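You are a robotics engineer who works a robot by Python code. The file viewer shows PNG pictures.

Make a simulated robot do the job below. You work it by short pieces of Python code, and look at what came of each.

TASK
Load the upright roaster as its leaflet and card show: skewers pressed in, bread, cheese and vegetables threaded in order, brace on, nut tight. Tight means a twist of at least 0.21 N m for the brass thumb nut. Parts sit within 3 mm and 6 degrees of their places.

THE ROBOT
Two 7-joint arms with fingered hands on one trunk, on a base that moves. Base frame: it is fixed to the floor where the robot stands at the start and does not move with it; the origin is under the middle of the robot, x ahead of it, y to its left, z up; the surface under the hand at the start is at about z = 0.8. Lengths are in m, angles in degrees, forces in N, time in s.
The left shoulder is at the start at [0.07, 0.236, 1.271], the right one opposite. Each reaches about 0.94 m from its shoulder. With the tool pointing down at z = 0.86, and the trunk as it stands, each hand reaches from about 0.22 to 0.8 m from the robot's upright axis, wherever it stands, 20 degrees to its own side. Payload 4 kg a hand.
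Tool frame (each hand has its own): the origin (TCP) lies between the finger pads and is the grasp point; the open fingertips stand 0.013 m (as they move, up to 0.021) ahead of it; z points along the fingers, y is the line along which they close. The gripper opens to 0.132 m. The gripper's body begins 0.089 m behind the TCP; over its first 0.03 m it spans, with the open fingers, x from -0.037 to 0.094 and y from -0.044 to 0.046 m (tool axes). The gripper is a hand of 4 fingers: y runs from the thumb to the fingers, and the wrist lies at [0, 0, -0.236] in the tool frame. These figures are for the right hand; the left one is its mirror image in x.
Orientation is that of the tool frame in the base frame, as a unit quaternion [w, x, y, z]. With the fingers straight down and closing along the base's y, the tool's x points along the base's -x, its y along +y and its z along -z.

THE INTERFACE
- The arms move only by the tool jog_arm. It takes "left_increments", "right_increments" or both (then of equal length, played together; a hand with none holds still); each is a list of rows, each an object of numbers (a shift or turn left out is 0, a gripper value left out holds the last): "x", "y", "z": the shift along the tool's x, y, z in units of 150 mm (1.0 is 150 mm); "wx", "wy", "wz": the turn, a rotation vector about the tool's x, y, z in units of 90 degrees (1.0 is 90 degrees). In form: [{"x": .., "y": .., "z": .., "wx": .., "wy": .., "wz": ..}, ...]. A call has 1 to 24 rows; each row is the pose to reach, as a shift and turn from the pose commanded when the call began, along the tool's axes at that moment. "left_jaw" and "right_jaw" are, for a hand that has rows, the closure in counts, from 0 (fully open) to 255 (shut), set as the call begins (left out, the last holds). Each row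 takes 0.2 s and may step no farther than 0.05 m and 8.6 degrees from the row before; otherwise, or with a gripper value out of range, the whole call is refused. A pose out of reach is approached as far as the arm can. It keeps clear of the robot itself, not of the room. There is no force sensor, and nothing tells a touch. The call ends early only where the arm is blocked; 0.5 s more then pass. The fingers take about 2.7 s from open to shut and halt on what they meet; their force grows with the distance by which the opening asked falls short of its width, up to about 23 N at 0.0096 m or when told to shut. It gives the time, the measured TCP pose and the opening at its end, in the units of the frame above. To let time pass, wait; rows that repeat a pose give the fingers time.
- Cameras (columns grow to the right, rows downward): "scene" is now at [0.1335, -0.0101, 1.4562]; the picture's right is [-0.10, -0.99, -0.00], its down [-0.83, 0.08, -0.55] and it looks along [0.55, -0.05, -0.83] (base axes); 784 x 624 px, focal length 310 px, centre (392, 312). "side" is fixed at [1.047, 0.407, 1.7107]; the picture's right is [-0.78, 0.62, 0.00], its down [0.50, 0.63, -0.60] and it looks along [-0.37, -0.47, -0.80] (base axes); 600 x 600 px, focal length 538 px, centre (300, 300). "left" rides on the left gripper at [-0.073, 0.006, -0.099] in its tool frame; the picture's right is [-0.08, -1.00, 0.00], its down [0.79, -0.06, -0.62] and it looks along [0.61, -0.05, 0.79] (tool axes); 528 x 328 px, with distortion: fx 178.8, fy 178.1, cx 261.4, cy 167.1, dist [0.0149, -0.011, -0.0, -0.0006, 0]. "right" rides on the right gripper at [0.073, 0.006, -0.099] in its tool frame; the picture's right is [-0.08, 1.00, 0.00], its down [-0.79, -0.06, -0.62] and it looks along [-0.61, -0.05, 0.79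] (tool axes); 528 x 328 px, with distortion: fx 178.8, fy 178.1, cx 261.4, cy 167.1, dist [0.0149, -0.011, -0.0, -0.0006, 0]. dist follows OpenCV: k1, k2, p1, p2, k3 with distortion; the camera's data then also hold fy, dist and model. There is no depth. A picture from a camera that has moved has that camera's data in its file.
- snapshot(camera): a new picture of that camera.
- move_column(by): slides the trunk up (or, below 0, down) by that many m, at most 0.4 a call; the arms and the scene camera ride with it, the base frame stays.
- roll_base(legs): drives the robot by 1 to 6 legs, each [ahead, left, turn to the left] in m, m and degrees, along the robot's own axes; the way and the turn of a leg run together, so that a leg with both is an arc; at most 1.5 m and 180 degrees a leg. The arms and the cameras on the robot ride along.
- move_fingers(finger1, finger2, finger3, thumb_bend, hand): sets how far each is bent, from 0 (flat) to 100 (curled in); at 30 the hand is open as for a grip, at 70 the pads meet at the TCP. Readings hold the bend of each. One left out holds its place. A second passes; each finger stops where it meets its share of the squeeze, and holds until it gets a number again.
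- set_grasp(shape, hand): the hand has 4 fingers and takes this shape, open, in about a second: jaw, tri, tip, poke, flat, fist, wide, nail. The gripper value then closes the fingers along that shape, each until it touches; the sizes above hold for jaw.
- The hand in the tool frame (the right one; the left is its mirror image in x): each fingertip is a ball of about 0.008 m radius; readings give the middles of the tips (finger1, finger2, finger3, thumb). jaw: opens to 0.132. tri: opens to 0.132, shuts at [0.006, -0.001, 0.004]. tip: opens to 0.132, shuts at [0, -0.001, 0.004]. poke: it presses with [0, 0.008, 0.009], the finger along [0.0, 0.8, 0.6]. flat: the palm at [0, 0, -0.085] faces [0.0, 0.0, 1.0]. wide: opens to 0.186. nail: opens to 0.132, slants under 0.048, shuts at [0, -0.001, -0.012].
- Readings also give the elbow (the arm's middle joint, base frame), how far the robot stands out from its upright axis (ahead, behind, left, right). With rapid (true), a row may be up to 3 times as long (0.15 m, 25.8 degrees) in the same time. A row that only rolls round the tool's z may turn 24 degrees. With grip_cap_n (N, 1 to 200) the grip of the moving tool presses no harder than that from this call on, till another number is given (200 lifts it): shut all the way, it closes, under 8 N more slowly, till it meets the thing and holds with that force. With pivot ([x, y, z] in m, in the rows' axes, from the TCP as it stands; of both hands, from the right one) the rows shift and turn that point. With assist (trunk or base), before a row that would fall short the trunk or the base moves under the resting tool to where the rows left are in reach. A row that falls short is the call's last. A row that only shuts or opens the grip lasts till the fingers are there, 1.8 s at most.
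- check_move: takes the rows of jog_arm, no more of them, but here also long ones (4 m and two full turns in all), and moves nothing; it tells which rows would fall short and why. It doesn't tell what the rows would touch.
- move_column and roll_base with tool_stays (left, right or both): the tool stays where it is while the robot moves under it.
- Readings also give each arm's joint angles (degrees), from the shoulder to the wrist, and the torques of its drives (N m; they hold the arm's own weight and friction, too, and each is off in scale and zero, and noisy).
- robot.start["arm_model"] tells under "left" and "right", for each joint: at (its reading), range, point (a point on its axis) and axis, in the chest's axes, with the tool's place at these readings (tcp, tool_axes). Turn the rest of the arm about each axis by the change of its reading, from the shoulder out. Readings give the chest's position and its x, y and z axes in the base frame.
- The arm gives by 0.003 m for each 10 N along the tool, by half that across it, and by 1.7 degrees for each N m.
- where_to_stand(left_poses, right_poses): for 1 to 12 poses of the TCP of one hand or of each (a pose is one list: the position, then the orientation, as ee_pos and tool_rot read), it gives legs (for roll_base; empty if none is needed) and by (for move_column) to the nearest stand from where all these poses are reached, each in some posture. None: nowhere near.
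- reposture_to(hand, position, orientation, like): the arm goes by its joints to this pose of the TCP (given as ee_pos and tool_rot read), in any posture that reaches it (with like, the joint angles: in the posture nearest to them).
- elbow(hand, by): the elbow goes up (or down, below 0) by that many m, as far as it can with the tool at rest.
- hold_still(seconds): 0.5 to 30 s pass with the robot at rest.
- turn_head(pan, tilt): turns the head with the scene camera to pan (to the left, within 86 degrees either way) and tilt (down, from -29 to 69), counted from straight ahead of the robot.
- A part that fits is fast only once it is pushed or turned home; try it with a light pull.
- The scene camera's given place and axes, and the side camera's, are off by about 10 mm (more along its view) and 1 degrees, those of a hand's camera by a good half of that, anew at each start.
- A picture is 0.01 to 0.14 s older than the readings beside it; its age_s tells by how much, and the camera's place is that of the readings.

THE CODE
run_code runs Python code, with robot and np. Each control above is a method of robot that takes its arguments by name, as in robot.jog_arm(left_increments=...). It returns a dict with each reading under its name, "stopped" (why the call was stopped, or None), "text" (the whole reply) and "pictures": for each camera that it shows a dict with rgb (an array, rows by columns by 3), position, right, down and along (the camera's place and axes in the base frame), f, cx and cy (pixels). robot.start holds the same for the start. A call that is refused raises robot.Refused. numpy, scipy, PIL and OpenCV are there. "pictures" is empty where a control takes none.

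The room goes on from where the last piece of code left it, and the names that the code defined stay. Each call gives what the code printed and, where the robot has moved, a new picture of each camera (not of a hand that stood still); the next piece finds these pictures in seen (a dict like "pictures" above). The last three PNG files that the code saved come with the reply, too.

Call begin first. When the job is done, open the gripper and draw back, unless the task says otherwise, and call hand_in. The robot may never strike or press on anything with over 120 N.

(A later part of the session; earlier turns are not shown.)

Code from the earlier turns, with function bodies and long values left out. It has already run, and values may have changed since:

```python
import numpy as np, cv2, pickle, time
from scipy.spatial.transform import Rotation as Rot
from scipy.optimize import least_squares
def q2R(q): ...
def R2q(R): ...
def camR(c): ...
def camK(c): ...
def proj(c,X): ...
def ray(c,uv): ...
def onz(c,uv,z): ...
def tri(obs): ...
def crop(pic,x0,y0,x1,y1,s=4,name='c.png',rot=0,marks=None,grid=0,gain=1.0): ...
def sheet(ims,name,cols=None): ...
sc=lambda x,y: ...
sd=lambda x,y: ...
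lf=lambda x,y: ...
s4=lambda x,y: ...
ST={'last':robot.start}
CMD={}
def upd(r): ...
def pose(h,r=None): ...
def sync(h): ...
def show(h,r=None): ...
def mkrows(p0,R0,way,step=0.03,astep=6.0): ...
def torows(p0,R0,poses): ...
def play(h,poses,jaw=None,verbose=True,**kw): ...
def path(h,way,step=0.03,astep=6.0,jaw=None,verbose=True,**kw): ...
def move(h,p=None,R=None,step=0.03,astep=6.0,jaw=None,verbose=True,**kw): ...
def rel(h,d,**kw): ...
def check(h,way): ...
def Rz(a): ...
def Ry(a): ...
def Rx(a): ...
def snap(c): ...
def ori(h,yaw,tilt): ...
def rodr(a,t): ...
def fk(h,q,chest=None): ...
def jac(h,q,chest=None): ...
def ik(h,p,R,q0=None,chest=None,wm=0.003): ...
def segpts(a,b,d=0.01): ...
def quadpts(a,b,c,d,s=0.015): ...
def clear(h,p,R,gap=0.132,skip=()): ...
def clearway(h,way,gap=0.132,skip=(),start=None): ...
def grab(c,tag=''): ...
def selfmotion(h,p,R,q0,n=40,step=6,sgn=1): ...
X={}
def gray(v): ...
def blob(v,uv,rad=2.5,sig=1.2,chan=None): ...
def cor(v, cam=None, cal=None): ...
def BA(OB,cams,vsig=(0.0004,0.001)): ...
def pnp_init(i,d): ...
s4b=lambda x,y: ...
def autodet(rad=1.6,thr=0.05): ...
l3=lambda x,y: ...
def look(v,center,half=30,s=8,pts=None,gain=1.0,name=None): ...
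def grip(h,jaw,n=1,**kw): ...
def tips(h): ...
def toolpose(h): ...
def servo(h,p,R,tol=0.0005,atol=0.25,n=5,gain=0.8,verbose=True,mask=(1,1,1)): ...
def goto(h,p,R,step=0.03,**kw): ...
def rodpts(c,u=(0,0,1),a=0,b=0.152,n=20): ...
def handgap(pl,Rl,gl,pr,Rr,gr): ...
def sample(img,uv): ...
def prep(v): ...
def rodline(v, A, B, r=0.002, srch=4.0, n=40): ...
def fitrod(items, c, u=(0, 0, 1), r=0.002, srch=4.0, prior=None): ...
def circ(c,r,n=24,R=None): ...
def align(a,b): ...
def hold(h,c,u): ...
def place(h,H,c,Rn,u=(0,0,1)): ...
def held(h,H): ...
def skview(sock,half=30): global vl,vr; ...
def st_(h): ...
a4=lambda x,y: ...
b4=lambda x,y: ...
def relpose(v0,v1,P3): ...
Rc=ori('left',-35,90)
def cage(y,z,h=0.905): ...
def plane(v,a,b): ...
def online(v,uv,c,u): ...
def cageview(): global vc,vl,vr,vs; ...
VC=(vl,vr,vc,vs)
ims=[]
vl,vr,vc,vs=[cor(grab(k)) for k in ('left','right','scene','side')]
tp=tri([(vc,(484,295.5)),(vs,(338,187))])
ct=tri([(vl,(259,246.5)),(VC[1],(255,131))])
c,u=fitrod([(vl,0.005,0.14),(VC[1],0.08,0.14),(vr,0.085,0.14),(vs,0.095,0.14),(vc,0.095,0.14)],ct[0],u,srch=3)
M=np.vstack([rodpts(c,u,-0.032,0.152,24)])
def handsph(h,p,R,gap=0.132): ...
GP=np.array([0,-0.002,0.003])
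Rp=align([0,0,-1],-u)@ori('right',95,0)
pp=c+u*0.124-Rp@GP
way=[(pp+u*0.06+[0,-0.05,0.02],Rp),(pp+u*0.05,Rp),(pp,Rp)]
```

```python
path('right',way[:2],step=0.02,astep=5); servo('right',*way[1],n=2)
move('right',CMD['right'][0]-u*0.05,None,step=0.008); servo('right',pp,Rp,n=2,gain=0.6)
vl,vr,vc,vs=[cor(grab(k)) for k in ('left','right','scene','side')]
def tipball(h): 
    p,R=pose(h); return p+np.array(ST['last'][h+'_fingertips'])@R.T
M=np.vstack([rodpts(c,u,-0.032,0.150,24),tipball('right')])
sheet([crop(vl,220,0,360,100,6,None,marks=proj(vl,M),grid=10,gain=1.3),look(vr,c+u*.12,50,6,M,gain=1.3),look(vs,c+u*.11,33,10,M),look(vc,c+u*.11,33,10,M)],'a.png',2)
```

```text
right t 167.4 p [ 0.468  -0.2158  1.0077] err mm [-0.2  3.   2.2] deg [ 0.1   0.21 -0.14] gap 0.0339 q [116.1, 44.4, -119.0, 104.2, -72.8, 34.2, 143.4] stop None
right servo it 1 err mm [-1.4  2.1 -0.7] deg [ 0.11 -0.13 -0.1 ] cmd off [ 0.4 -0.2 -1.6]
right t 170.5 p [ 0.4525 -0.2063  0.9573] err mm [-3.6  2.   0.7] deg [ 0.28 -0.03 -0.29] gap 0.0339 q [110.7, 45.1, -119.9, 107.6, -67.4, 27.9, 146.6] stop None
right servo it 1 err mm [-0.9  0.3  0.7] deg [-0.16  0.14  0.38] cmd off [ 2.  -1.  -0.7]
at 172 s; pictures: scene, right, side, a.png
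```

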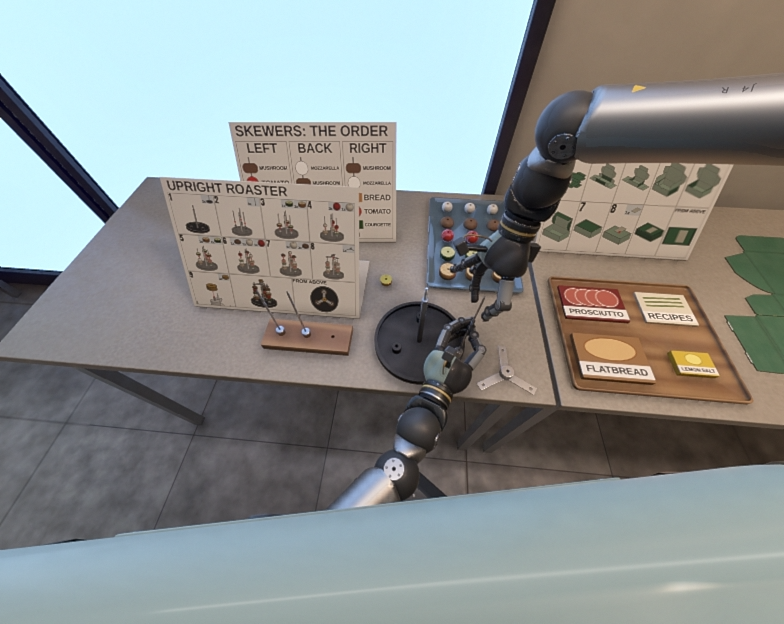

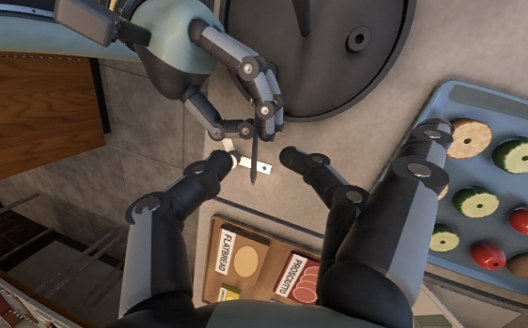

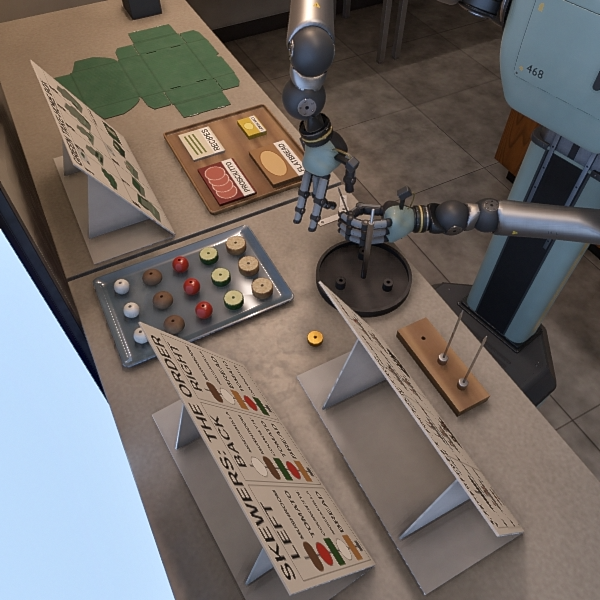

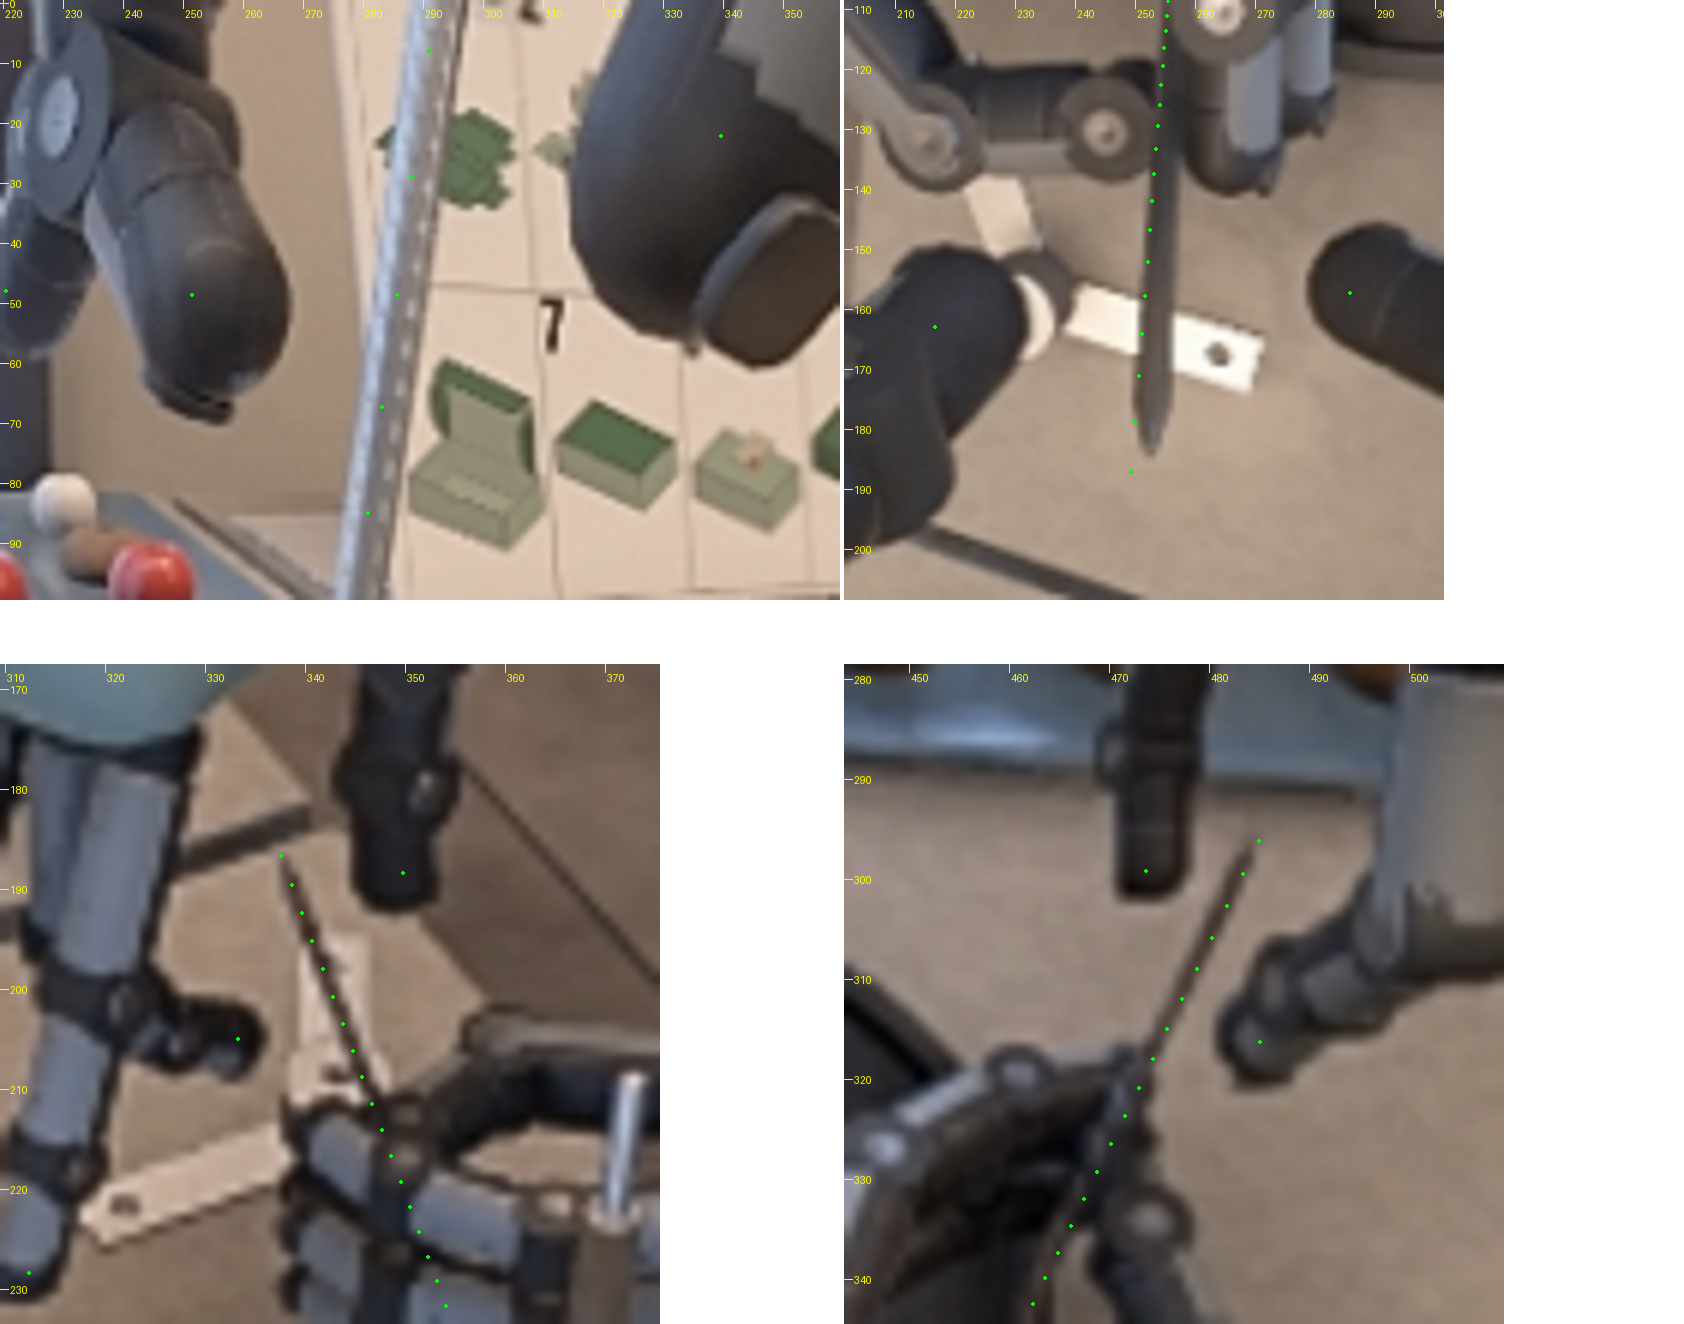

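```python
lib7=r'''
LM={}
def locate(v,names=None,sp=0.0015,sa=0.003,verbose=True,extra=()):
    c=v; obs=[]
    for it,(rad,gate) in enumerate([(4.5,3.0),(1.8,1.0)]):
        obs=list(extra)
        for k,x in LM.items():
            if names is not None and k not in names: continue
            d=x-c['position']; dep=d@c['along']; dist=np.linalg.norm(d)
            if dep<0.05 or -d[2]/dist<0.4: continue
            u=proj(c,x); rpx=0.003*c['f']/dep; sg=float(np.clip(rpx*0.62,0.9,2.6))
            b,s=blob(v,u,min(rad,max(1.8,rad*0.2/dep*c['f']/179)),sg)
            if b is not None and s>0.07: obs.append((k,x,b))
        if not obs: 
            if verbose: print('locate: no landmarks')
            return v
        for rep in range(2):
            P3=np.array([o[1] for o in obs]); U=np.array([o[2] for o in obs])
            f=lambda x:np.r_[(proj(cor(v,cal=x),P3)-U).ravel()/0.3,x[:3]/sp,x[3:]/sa]
            s=least_squares(f,np.zeros(6),x_scale=.001,loss='cauchy' if rep==0 else 'soft_l1',f_scale=2.0); c=cor(v,cal=s.x)
            e=np.linalg.norm(proj(c,P3)-U,axis=1)
            keep=[o for o,x in zip(obs,e) if x<gate]
            if not keep or len(keep)==len(obs): break
            obs=keep
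    if verbose: print('locate',v.get('cam'),{o[0]:round(float(x),1) for o,x in zip(obs,e)},'shift',((c['position']-v['position'])*1e3).round(1),np.degrees(camR(v)@s.x[3:]).round(2))
    return c
def fitball(v,c,r=0.008,arc=(0,360),srch=6):
    # centre pixel of a ball's outline near the projection of c
    d=np.array(c)-v['position']; D=np.linalg.norm(d); d/=D; e1=np.cross(v['down'],d); e1/=np.linalg.norm(e1); e2=np.cross(d,e1)
    a=np.radians(np.linspace(arc[0],arc[1],40)); ring=np.cos(a)[:,None]*e1+np.sin(a)[:,None]*e2
    u0=proj(v,c); U=proj(v,c+ring*r/np.sqrt(1-(r/D)**2)); N=U-u0; N/=np.linalg.norm(N,axis=1)[:,None]
    g=np.arange(-srch,srch+.01,0.2); dx,dy=np.meshgrid(g,g); off=np.stack([dx,dy],-1)[:,:,None]
    img=prep(v); sc_=np.minimum(np.linalg.norm(sample(img,U+off+0.5*N)-sample(img,U+off-0.5*N),axis=-1),0.7).mean(-1)
    k=np.unravel_index(sc_.argmax(),sc_.shape); o=off[k][0]
    return u0+o,U+o,float(sc_.max())
'''
open('lib7.py','w').write(lib7); exec(lib7)
LM.update({k:X[k] for k in X})
wr_=locate(vr); wl_=locate(vl); ws_=locate(vs); wc_=locate(vc)
tb=tipball('right')
res={}; ims=[]
for nm,b,arcs in [('finger',tb[1],[(100,290),(-70,50)]),('thumb',tb[3],[(-130,40),(110,230)])]:
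    a=fitball(wr_,b,arc=arcs[0]); l=fitball(wl_,b,arc=arcs[1],srch=9); print(nm,a[0],a[2],l[0],l[2])
    res[nm]=tri([(wr_,a[0]),(wl_,l[0])]); print(res[nm],'read',b)
    ims+=[crop(vr,a[0][0]-25,a[0][1]-25,a[0][0]+25,a[0][1]+25,8,None,marks=a[1],gain=1.5),crop(vl,l[0][0]-33,l[0][1]-33,l[0][0]+33,l[0][1]+33,6,None,marks=l[1],gain=1.5)]
sheet(ims,'a.png',4)
c2,u2=fitrod([(wl_,0.06,0.14),(wr_,0.095,0.138)],c,u,srch=4)
p,R=pose('right'); mid=(res['finger'][0]+res['thumb'][0])/2; s=(mid-c2)@u2
print('rod - pad middle in tool mm',R.T@(c2+u2*s-mid)*1e3,'s',s,'pad middle in tool',R.T@(mid-p)*1e3,'rod dir',R.T@u2)
```

```text
locate right {'b1': 0.9, 'c2': 0.1, 'c3': 0.1, 't3': 0.3, 'hB': 0.6} shift [ 0.6 -2.5 -0.3] [-0.03  0.21 -0.2 ]
locate left {'b1': 0.9, 'sockB': 0.3, 'brace': 0.2} shift [-0.3  1.5  1.5] [-0.1   0.08  0.15]
locate side {'b1': 0.1, 'b2': 0.2, 'b3': 0.0, 'c1': 0.1, 'c2': 0.0, 'c3': 0.1, 't1': 0.1, 't2': 0.1, 't3': 0.0, 'm1': 0.1, 'm2': 0.0, 'm3': 0.0, 'z1': 0.1, 'z2': 0.1, 'z3': 0.1, 'sockL': 0.3, 'sockR': 0.5, 'sockB': 0.2, 'nut': 0.1, 'brace': 0.2, 'hB': 0.5, 'hR': 0.4} shift [0.6 0.4 0.2] [-0.01  0.02 -0.01]
locate scene {'c1': 0.2, 't1': 0.2, 'm1': 0.1, 'm2': 0.3, 'm3': 0.2, 'sockL': 0.1, 'nut': 0.2, 'brace': 0.1, 'hL': 0.3, 'hB': 0.1, 'hR': 0.1} shift [ 0.3  0.  -0.1] [-0.03  0.01  0.02]
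finger [289.8363 156.4018] 0.7 [254.2855  50.4506] 0.6289186963431351
(array([ 0.4799, -0.2049,  0.948 ]), [[-0.3, 0.4], [-0.6, 0.2]]) read [ 0.4773 -0.2035  0.9478]
thumb [221.1597 160.5886] 0.6012463211068747 [336.5216  29.5028] 0.5510261043296965
(array([ 0.4304, -0.2105,  0.9603]), [[-0.7, 0.5], [-1.6, 1.0]]) read [ 0.4276 -0.2098  0.9613]
rod at [ 0.4233 -0.181   0.8387] lean deg [ 15.44 -13.34] res [ 0. -0. -0.  0.] score [0.35, 0.64]
rod - pad middle in tool mm [-0.1241 -0.7353  0.0009] s 0.12269717815675 pad middle in tool [-1.0583  1.4708  4.4896] rod dir [-0.011   0.0006 -0.9999]
at 172 s; pictures: a.png
```

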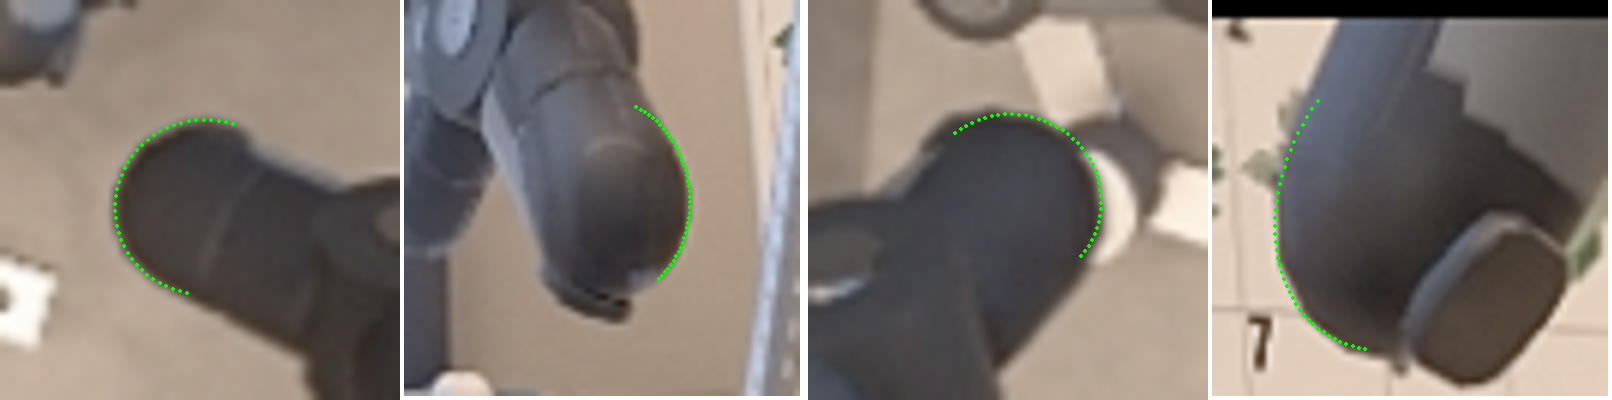

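```python
grip('right',228); tips('right')
ims=[]
grip('right',255,grip_cap_n=6); tips('right')
for t in [0,1,4,5]:
    if t: upd(robot.hold_still(seconds=t))
    tips('right')
    ims.append(crop(grab('right'),225,125,285,200,6,None,grid=10,gain=1.6)); ims.append(crop(grab('left'),255,0,325,75,6,None,grid=10,gain=1.4))
sheet(ims,'a.png',4)
```

```text
right gap 0.0144 bend [4.0, 67.0, 4.0, 66.0] tips [[22.4, 99.1, -9.8], [0.2, 13.4, 3.5], [-23.2, 99.3, -8.5], [-0.1, -15.5, 2.8]]
right gap 0.001 bend [11.0, 70.0, 11.0, 69.0] tips [[22.5, 92.1, -3.2], [0.4, 6.6, 5.0], [-22.7, 91.7, -2.2], [-0.2, -9.6, 2.7]]
right gap 0.001 bend [11.0, 70.0, 11.0, 69.0] tips [[22.5, 92.1, -3.2], [0.4, 6.6, 5.0], [-22.7, 91.7, -2.2], [-0.2, -9.6, 2.7]]
right gap 0.0002 bend [17.0, 70.0, 17.0, 70.0] tips [[22.9, 86.5, 0.9], [0.4, 6.6, 5.0], [-23.0, 86.2, 0.6], [-0.2, -9.6, 2.7]]
right gap 0.0002 bend [16.0, 70.0, 16.0, 70.0] tips [[22.3, 86.9, -0.4], [0.4, 6.6, 5.0], [-22.6, 86.7, 0.1], [-0.2, -9.6, 2.7]]
right gap 0.0002 bend [16.0, 70.0, 16.0, 70.0] tips [[22.3, 86.9, -0.4], [0.4, 6.6, 5.0], [-22.6, 86.7, 0.1], [-0.2, -9.6, 2.7]]
at 184 s; pictures: scene, right, left, side, a.png
```

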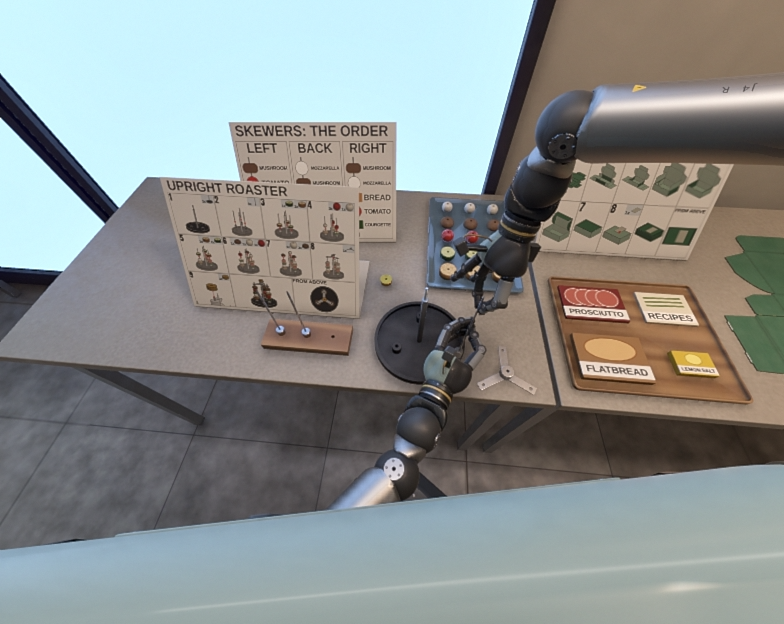

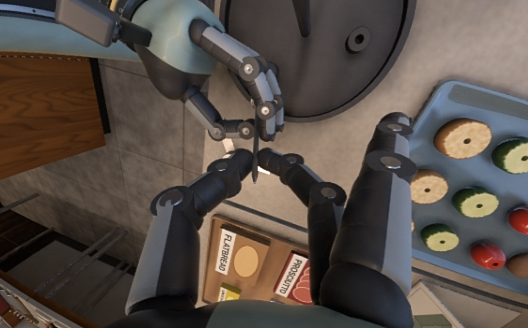

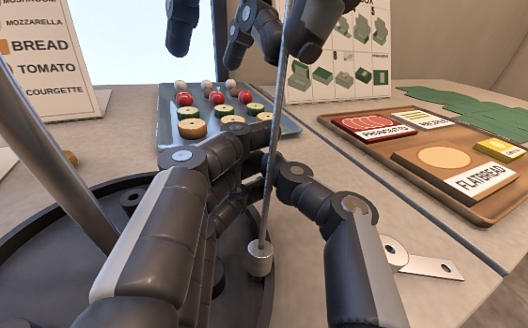

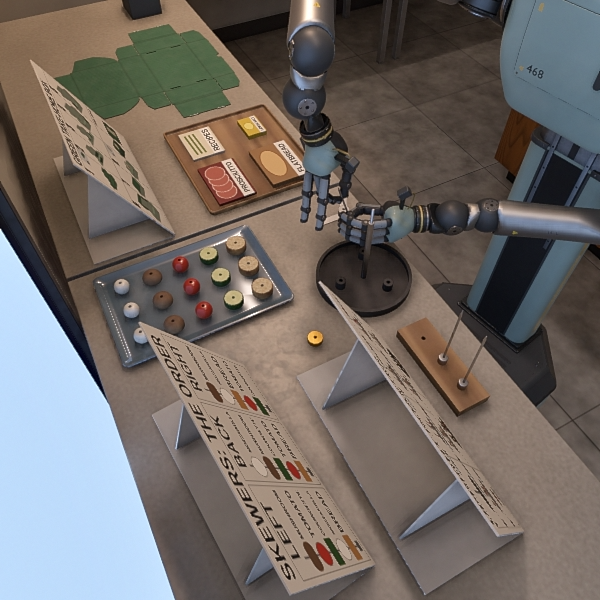

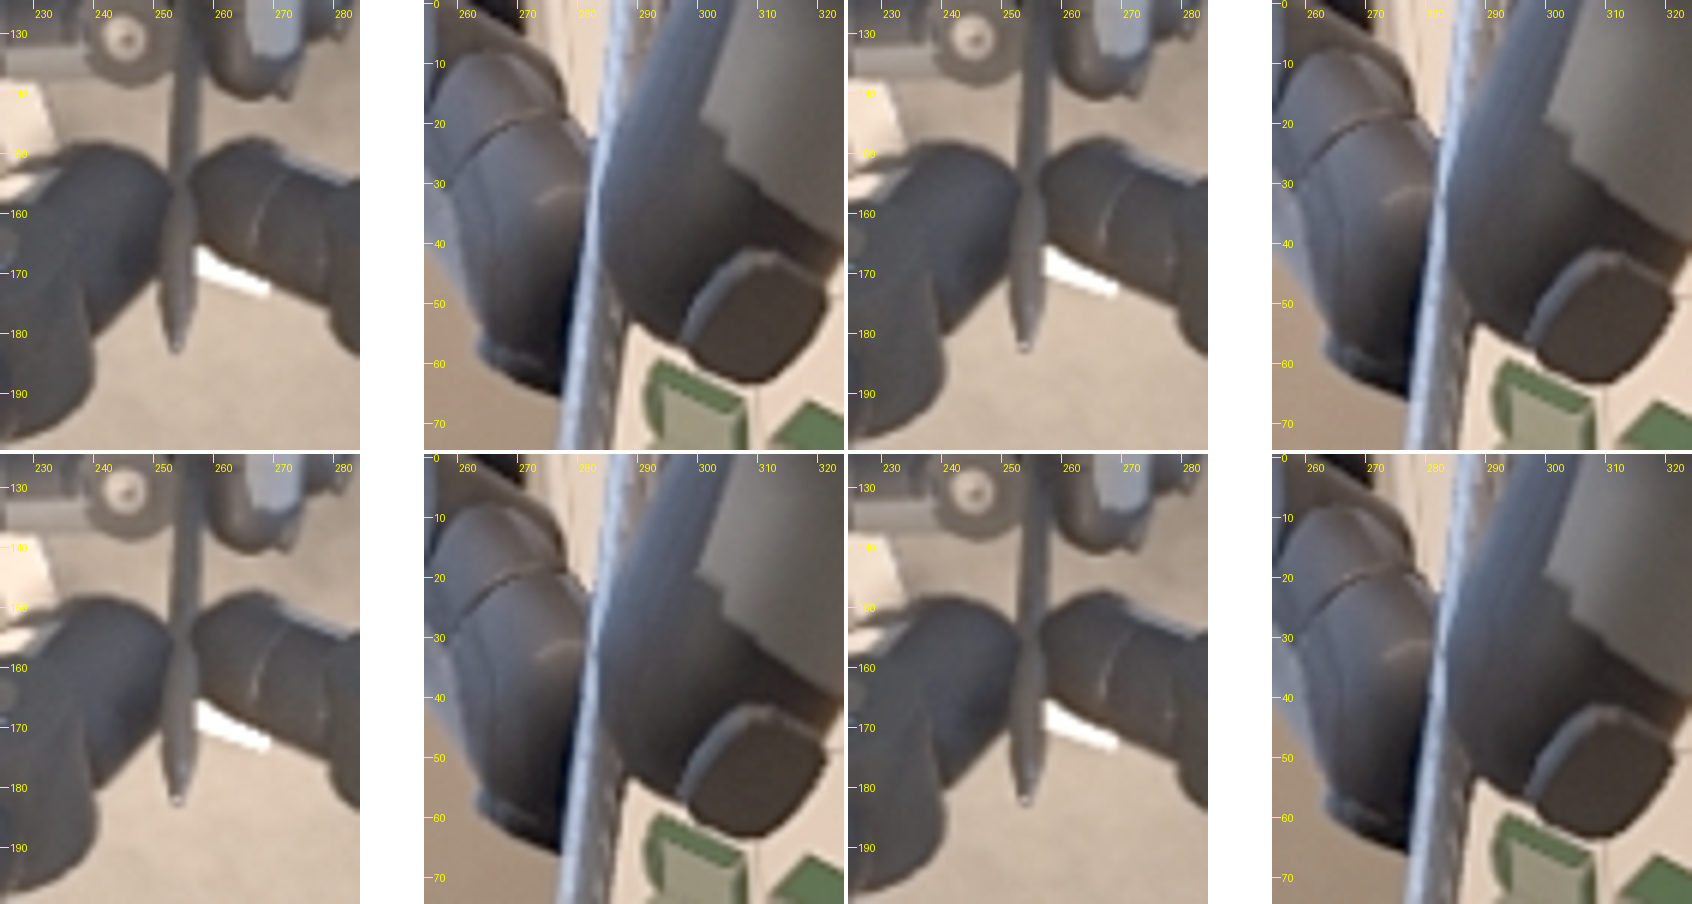

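```python
def rot_about(h,piv,Rw,shift=(0,0,0)):
    p,R=CMD[h]; piv=np.array(piv); return piv+Rw@(p-piv)+np.array(shift),Rw@R
foot=c2-u2*0.032
Rw=Rot.from_rotvec(Rot.from_matrix(align(u2,[0,0,1])).as_rotvec()*0.4).as_matrix()
w=rot_about('right',foot,Rw,[0.002,0.002,0.007])
print(handgap(*CMD['left'],0,*w,0.0))
move('right',*w,step=0.004,astep=1.5); 
ims=[]
for t in [0,3,4]:
    if t: upd(robot.hold_still(seconds=t))
    tips('right')
    ims.append(crop(grab('right'),225,80,285,200,5,None,grid=10,gain=1.6)); ims.append(crop(grab('left'),220,0,340,300,2,None,gain=1.4))
sheet(ims,'a.png',6)
```

```text
0.038
right t 186.1 p [ 0.4429 -0.1922  0.9716] err mm [-1.1  1.3  0.9] deg [ 0.08  0.05 -0.12] gap 0.0001 q [113.2, 43.7, -117.3, 115.8, -69.1, 20.6, 155.7] stop None
right gap 0.0001 bend [16.0, 70.0, 16.0, 70.0] tips [[22.3, 86.9, -0.4], [0.4, 6.6, 5.0], [-22.6, 86.7, 0.1], [-0.2, -9.6, 2.7]]
right gap 0.0001 bend [16.0, 70.0, 16.0, 70.0] tips [[22.3, 86.9, -0.4], [0.4, 6.6, 5.0], [-22.6, 86.7, 0.1], [-0.2, -9.6, 2.7]]
right gap 0.0001 bend [16.0, 70.0, 16.0, 70.0] tips [[22.3, 86.9, -0.4], [0.4, 6.6, 5.0], [-22.6, 86.7, 0.1], [-0.2, -9.6, 2.7]]
at 193 s; pictures: scene, right, left, side, a.png
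```

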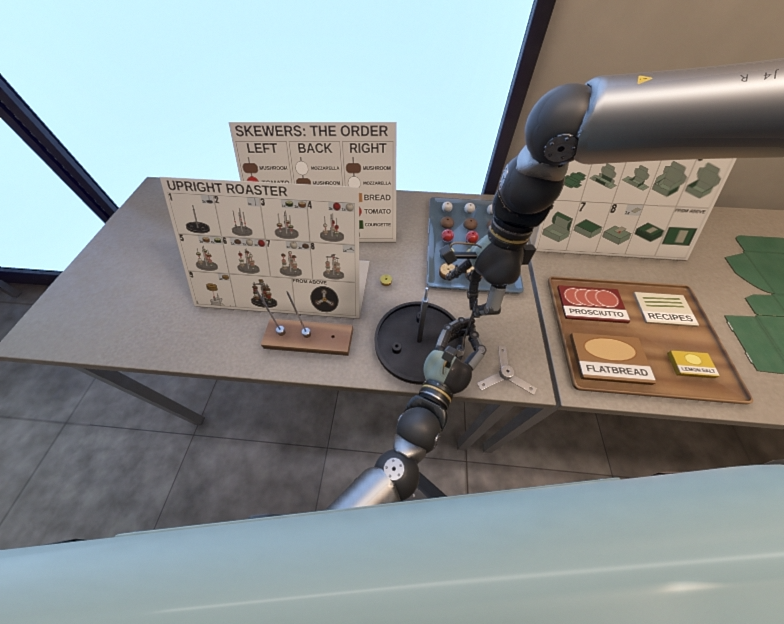

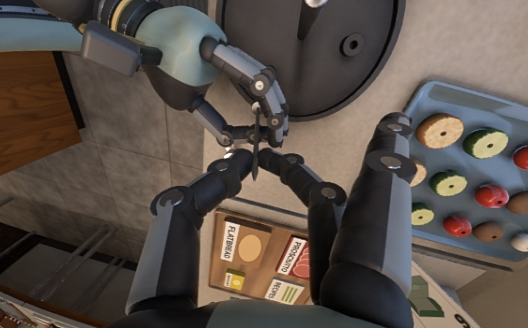

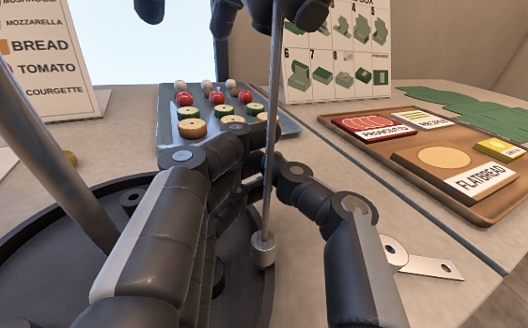

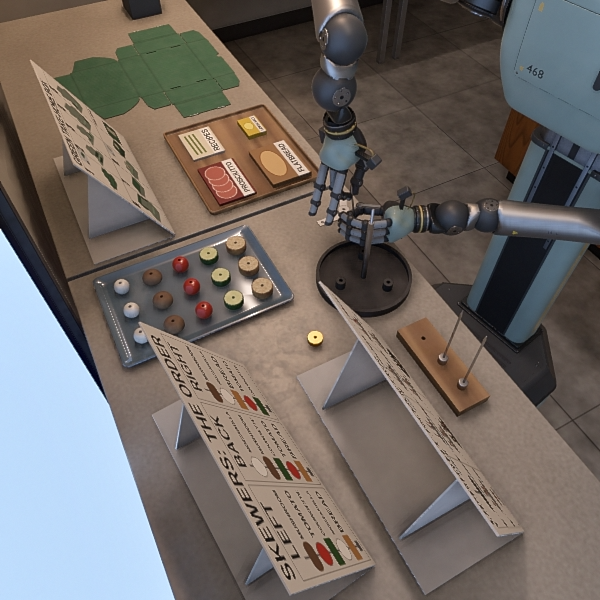

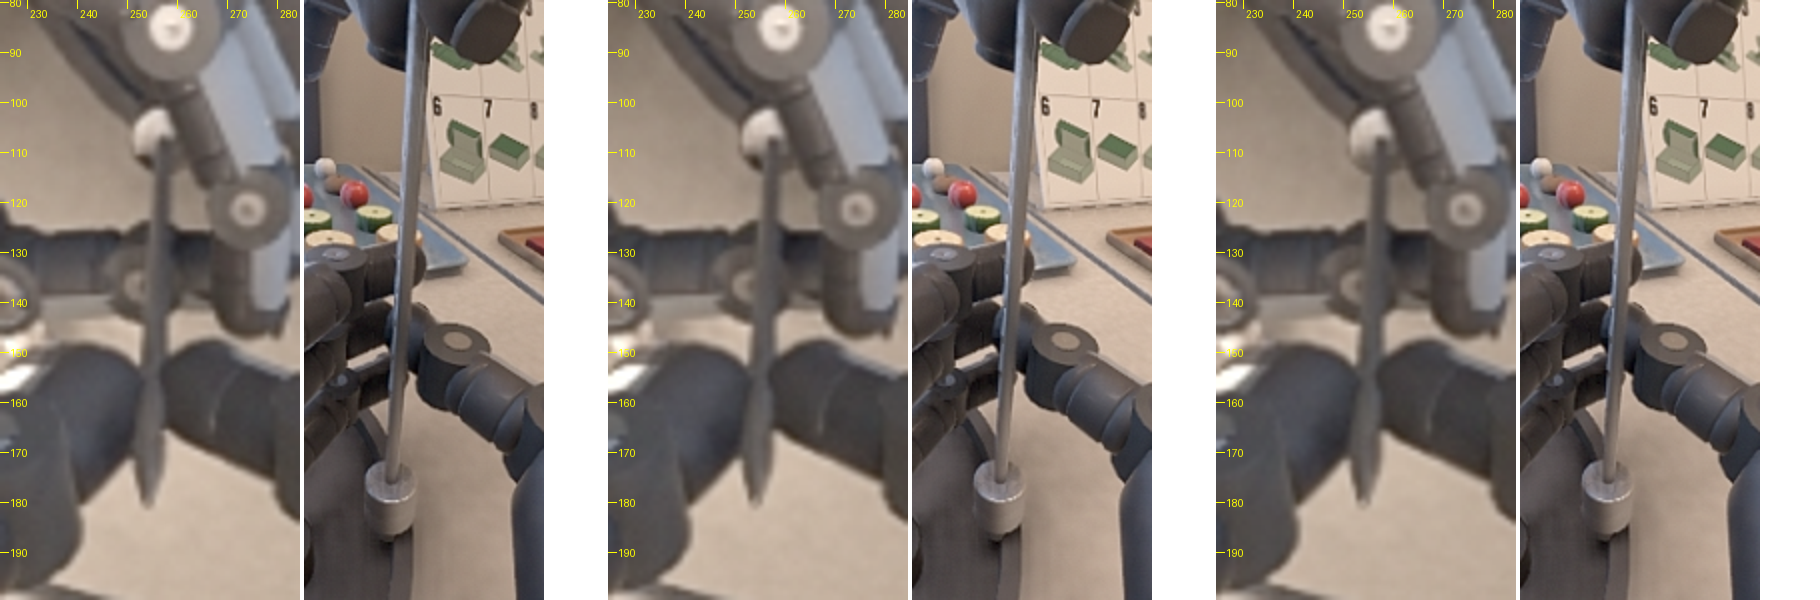

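```python
Rv=ori('right',95,0)
w=(np.array([0.4215,-0.170,0.978]),Rv)
print([handgap(*CMD['left'],0,p,R,0.0) for p,R in mkrows(*CMD['right'],[w],0.01,4)],clearway('right',[w],0.0))
move('right',*w,step=0.005,astep=2); tips('right')
grip('left',170,grip_cap_n=10); tips('left')
vl,vr=[cor(grab(k)) for k in ('left','right')]
sheet([crop(vl,150,0,400,328,3,None,gain=1.4),crop(vr,180,20,330,220,5,None,gain=1.6,grid=10)],'a.png')
```

```text
[0.04, 0.042, 0.034, 0.027] {'post': 0.03, 'rim': 0.138, 'table': 0.158, 'leaf': 0.187}
right t 195.0 p [ 0.4192 -0.169   0.9762] err mm [-2.3  1.  -1.8] deg [ 0.24  0.09 -0.06] gap 0.0 q [115.9, 38.3, -115.8, 127.3, -70.6, 10.4, 171.4] stop None
right gap 0.0 bend [14.0, 70.0, 10.0, 70.0] tips [[22.3, 89.5, -2.6], [-0.5, 8.6, 6.0], [-22.8, 93.4, -4.7], [-0.4, -10.8, 3.9]]
left gap 0.0427 bend [57.0, 57.0, 57.0, 57.0] tips [[-22.9, 29.8, 4.2], [-0.5, 29.6, 4.7], [22.9, 30.4, 4.8], [0.2, -31.1, 4.2]]
at 196 s; pictures: scene, right, left, side, a.png
```

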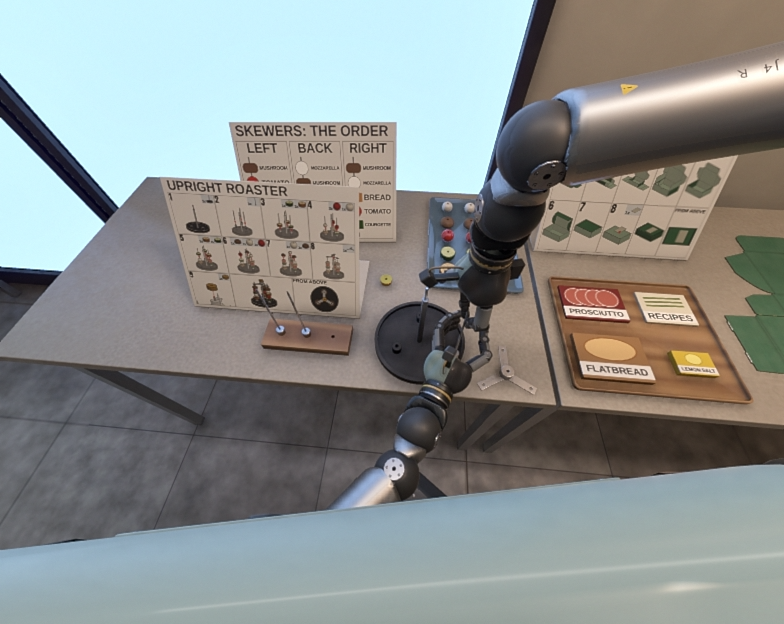

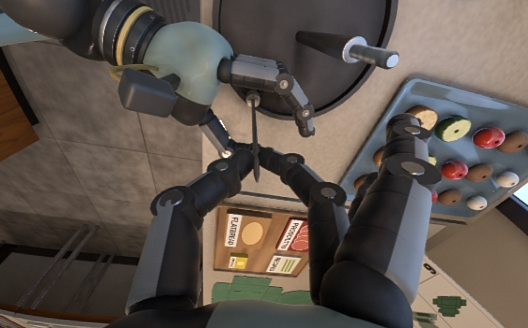

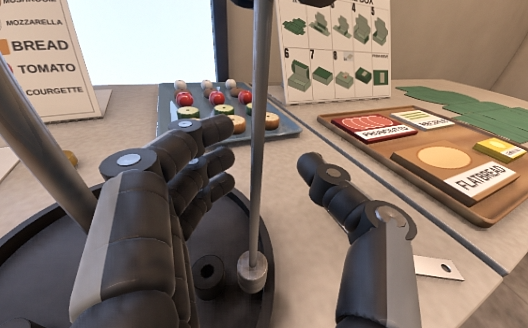

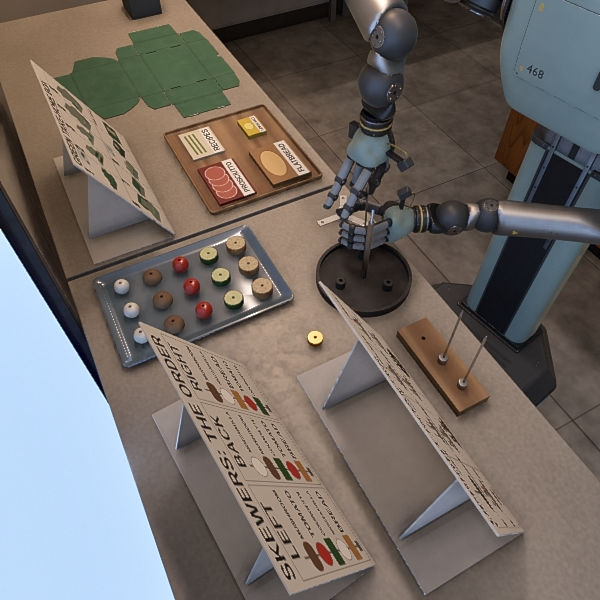

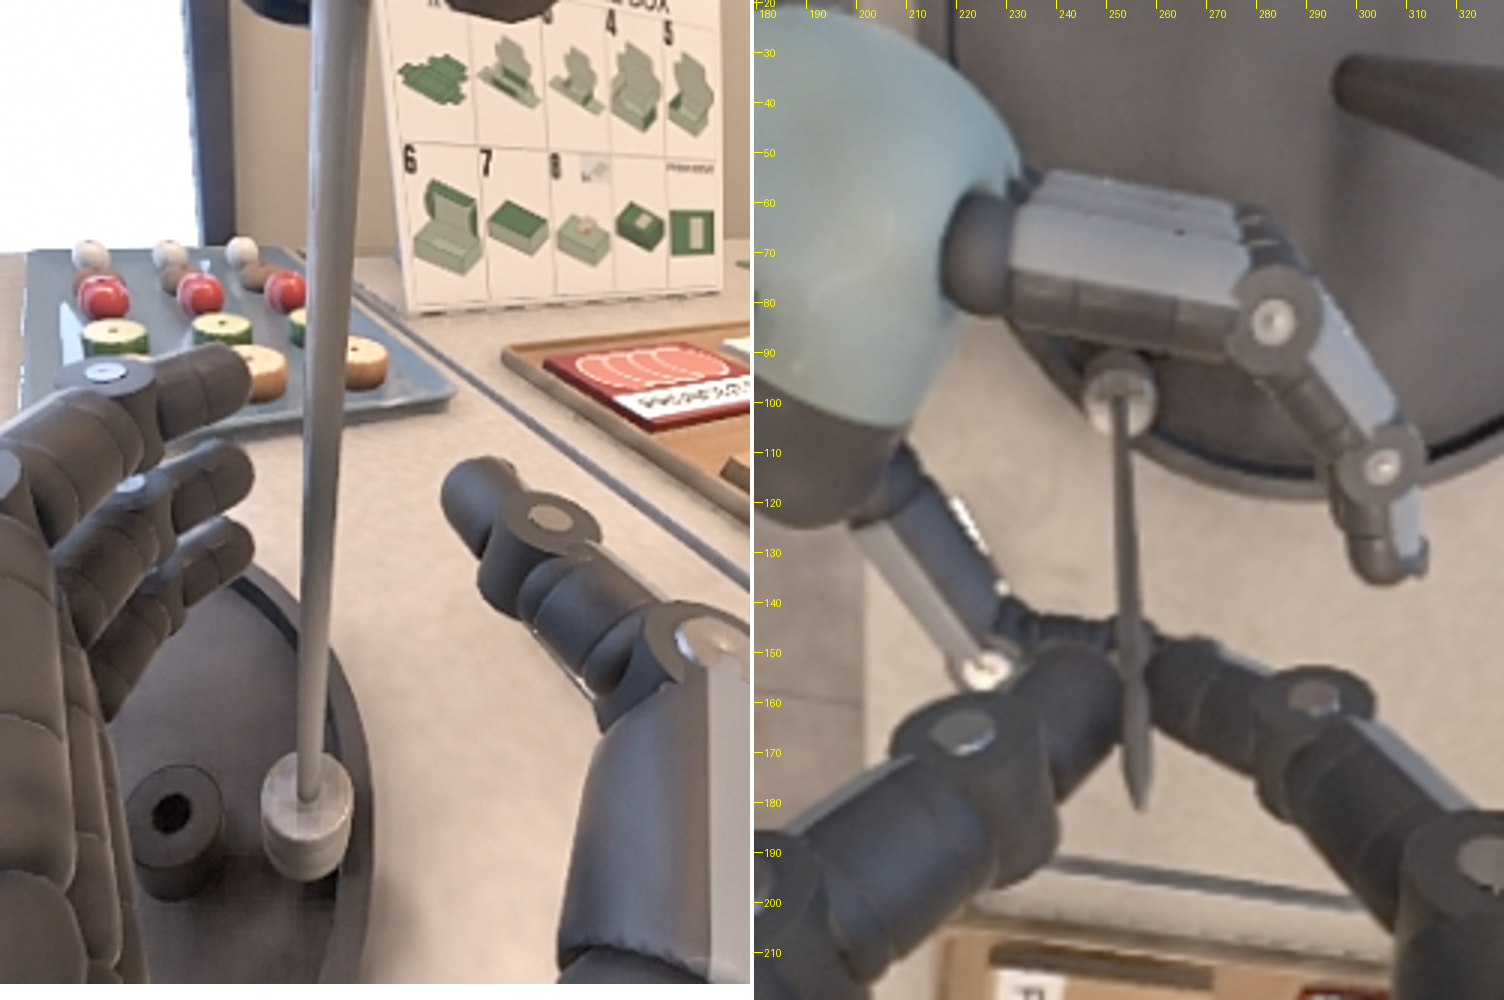

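```python
move('left',CMD['left'][0]-Rc[:,2]*0.085,Rc,step=0.012)
pl=X['sockR']-Rc[:,2]*0.055; pl[2]=0.868
print(clearway('left',[(pl,Rc)],0.043))
Rv=ori('right',100,0)
way=[([0.4215,-0.170,1.008],Rv),([0.4318,-0.146,1.008],Rv)]
print(check('right',way+[([0.4318,-0.146,0.96],Rv)]),clearway('right',way+[([0.4318,-0.146,0.96],Rv)],0))
path('right',way,step=0.006)
move('left',pl,Rc,step=0.012)
vl,vr,vc,vs=[cor(grab(k)) for k in ('left','right','scene','side')]
sheet([crop(vl,190,0,340,230,4,None,gain=1.4,grid=10),crop(vr,200,50,330,200,6,None,gain=1.6,grid=10)],'a.png')
```

```text
left t 198.2 p [ 0.3778 -0.152   0.8854] err mm [-0.6 -0.3 -0.6] deg [-0.   -0.    0.28] gap 0.043 q [-21.1, 8.4, -54.8, 107.4, 19.0, 5.8, 78.9] stop None
{'rim': 0.012, 'table': 0.033, 'post': 0.047, 'leaf': 0.188}
every row is in reach
right fingertips at the last pose, as now bent (base frame): [[0.515, -0.107, 0.964], [0.438, -0.143, 0.955], [0.523, -0.152, 0.963], [0.421, -0.147, 0.957]] {'post': 0.006, 'rim': 0.129, 'table': 0.146, 'leaf': 0.154}
right t 200.7 p [ 0.4297 -0.1455  1.0103] err mm [-2.1  0.5  2.3] deg [-0.09  0.07 -0.34] gap 0.0 q [119.1, 34.2, -113.1, 124.5, -71.7, 16.2, 168.3] stop None
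left t 202.5 p [ 0.3855 -0.1116  0.8665] err mm [-1.2  2.9 -1.5] deg [-0.13  0.13  0.1 ] gap 0.0431 q [-21.3, 13.3, -51.3, 108.2, 17.1, 7.7, 83.4] stop None
at 203 s; pictures: scene, right, left, side, a.png
```

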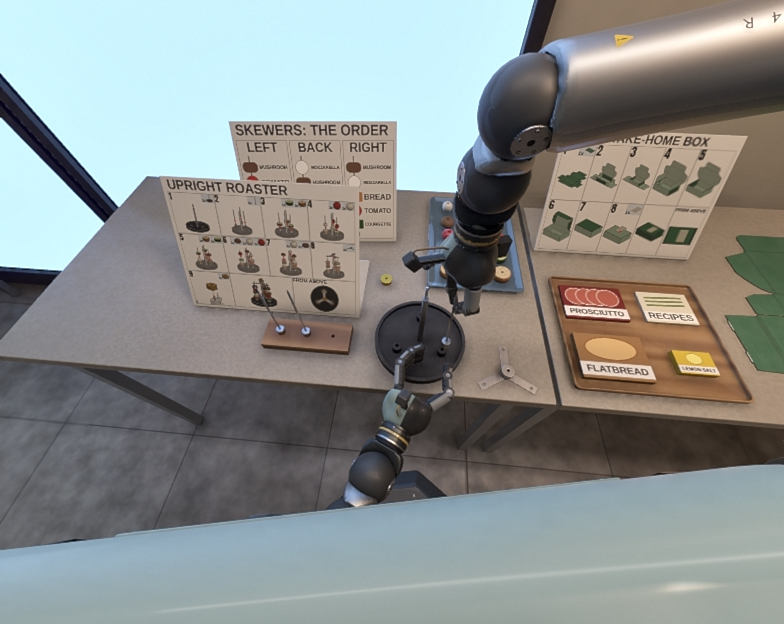

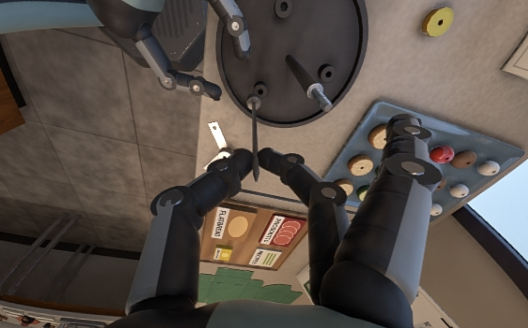

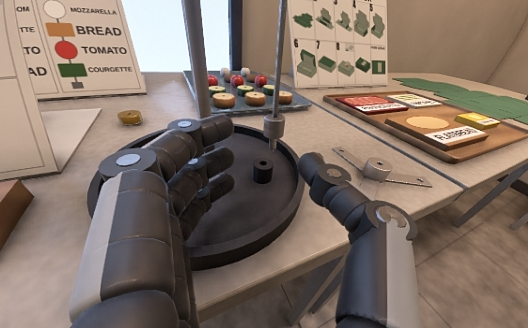

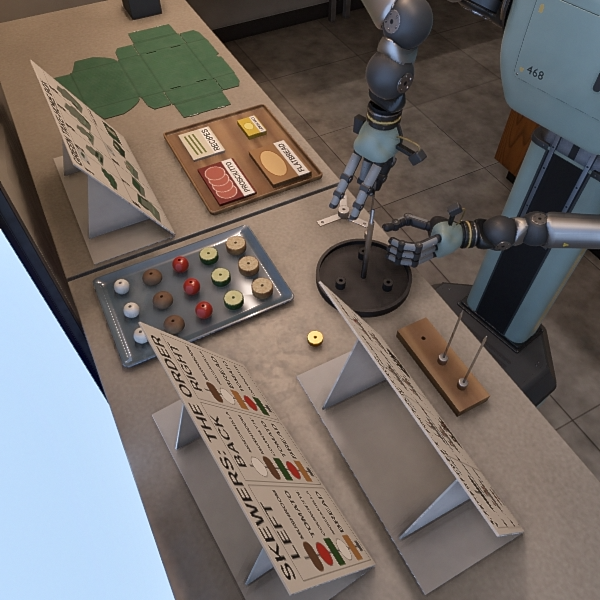

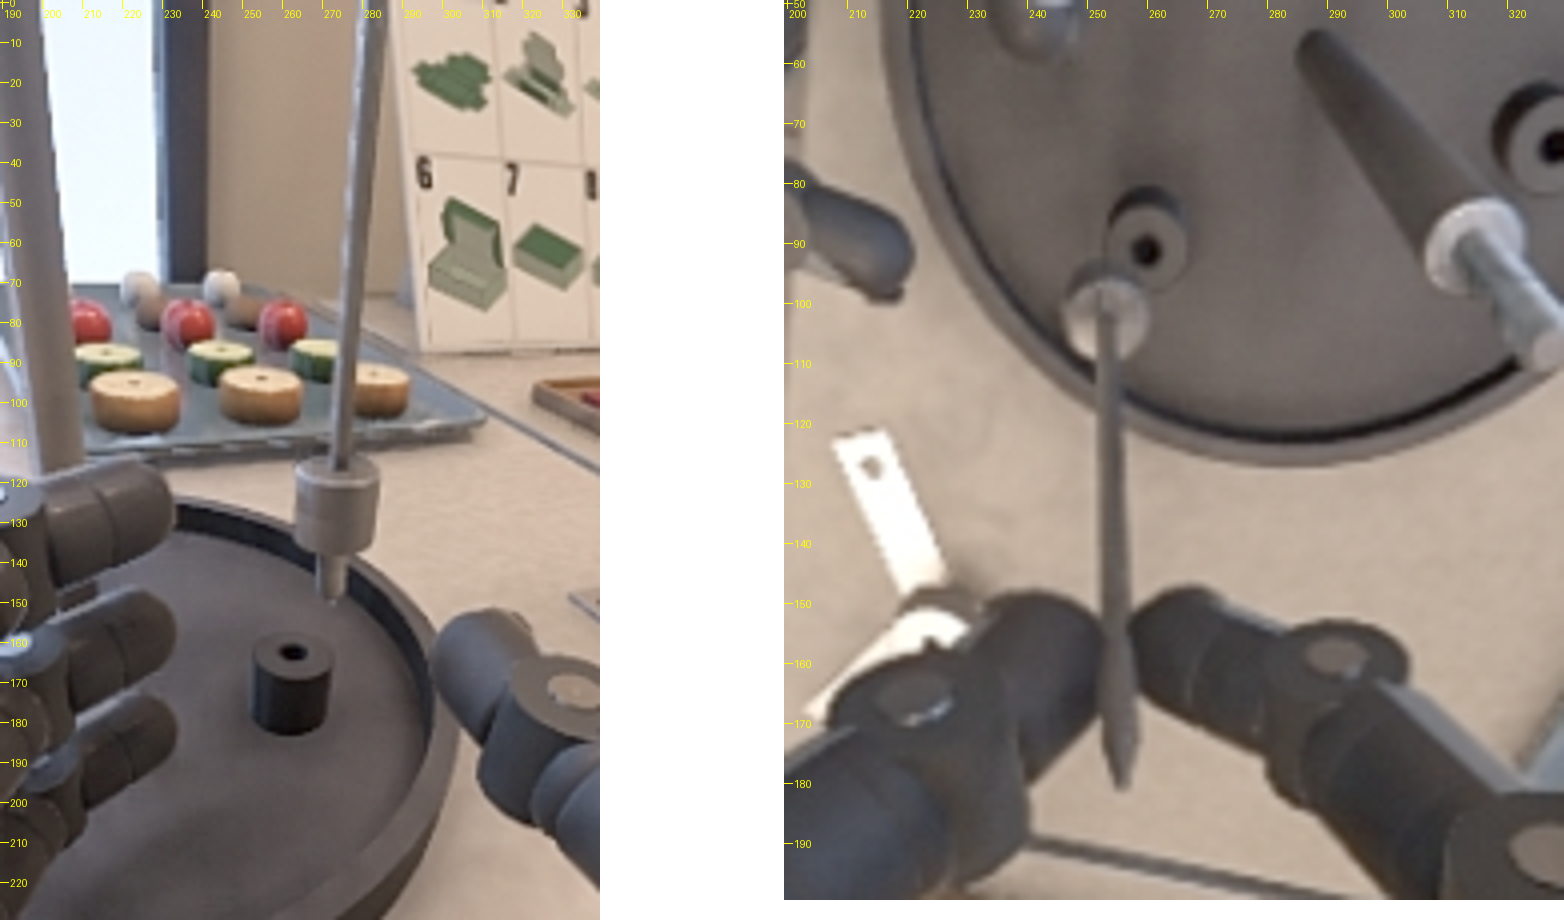

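```python
wl_,wr_=locate(vl),locate(vr)
ct=tri([(wl_,(274,117)),(wr_,(253,102.7))]); print(ct)
p,R=pose('right'); u=p-ct[0]; u/=np.linalg.norm(u)
c,u=fitrod([(wl_,0.005,0.12),(wr_,0.01,0.095),(wr_,0.13,0.14)],ct[0],u,srch=4)
print('pin tip',online(wl_,(272,150.5),c,u),'top',online(wr_,(255.7,181),c,u))
H=hold('right',c,u); print(H)
def skm(c,u): 
    A=align([0,0,1],u); return np.vstack([rodpts(c,u,-0.032,0.15,24),circ(c,0.009,R=A),circ(c-u*.014,0.009,12,R=A)])
sheet([look(wl_,c-u*.01,45,8,np.vstack([skm(c,u),circ(X['sockR'],.01)]),gain=1.4),look(wr_,c+u*.05,45,8,np.vstack([skm(c,u),circ(X['sockR'],.01)]),gain=1.5)],'a.png')
```

```text
locate left {'sockR': 0.1, 'brace': 0.2, 'hB': 0.2, 'hR': 0.8} shift [0.2 1.1 0.7] [-0.28  0.18  0.29]
locate right {'b2': 0.3, 't1': 0.6, 'm1': 0.2, 'm2': 0.2, 'z1': 0.4, 'z2': 0.2, 'sockR': 0.6, 'sockB': 0.7, 'nut': 0.3, 'brace': 0.5, 'hL': 0.8} shift [-0.6 -0.4 -0.4] [-0.13 -0.02 -0.07]
(array([ 0.4231, -0.1457,  0.8823]), [[-0.4, 0.1], [-0.2, 0.2]])
rod at [ 0.4235 -0.1462  0.8823] lean deg [2.82 1.18] res [-0.   0.   0.   0.1 -0.8  0.6] score [0.31, 0.47, 0.43]
pin tip -0.0326483149232924 top 0.1492305037704727
(array([-0.0009, -0.0061,  0.1274]), array([ 0.0107,  0.0505, -0.9987]))
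at 203 s; pictures: a.png
```

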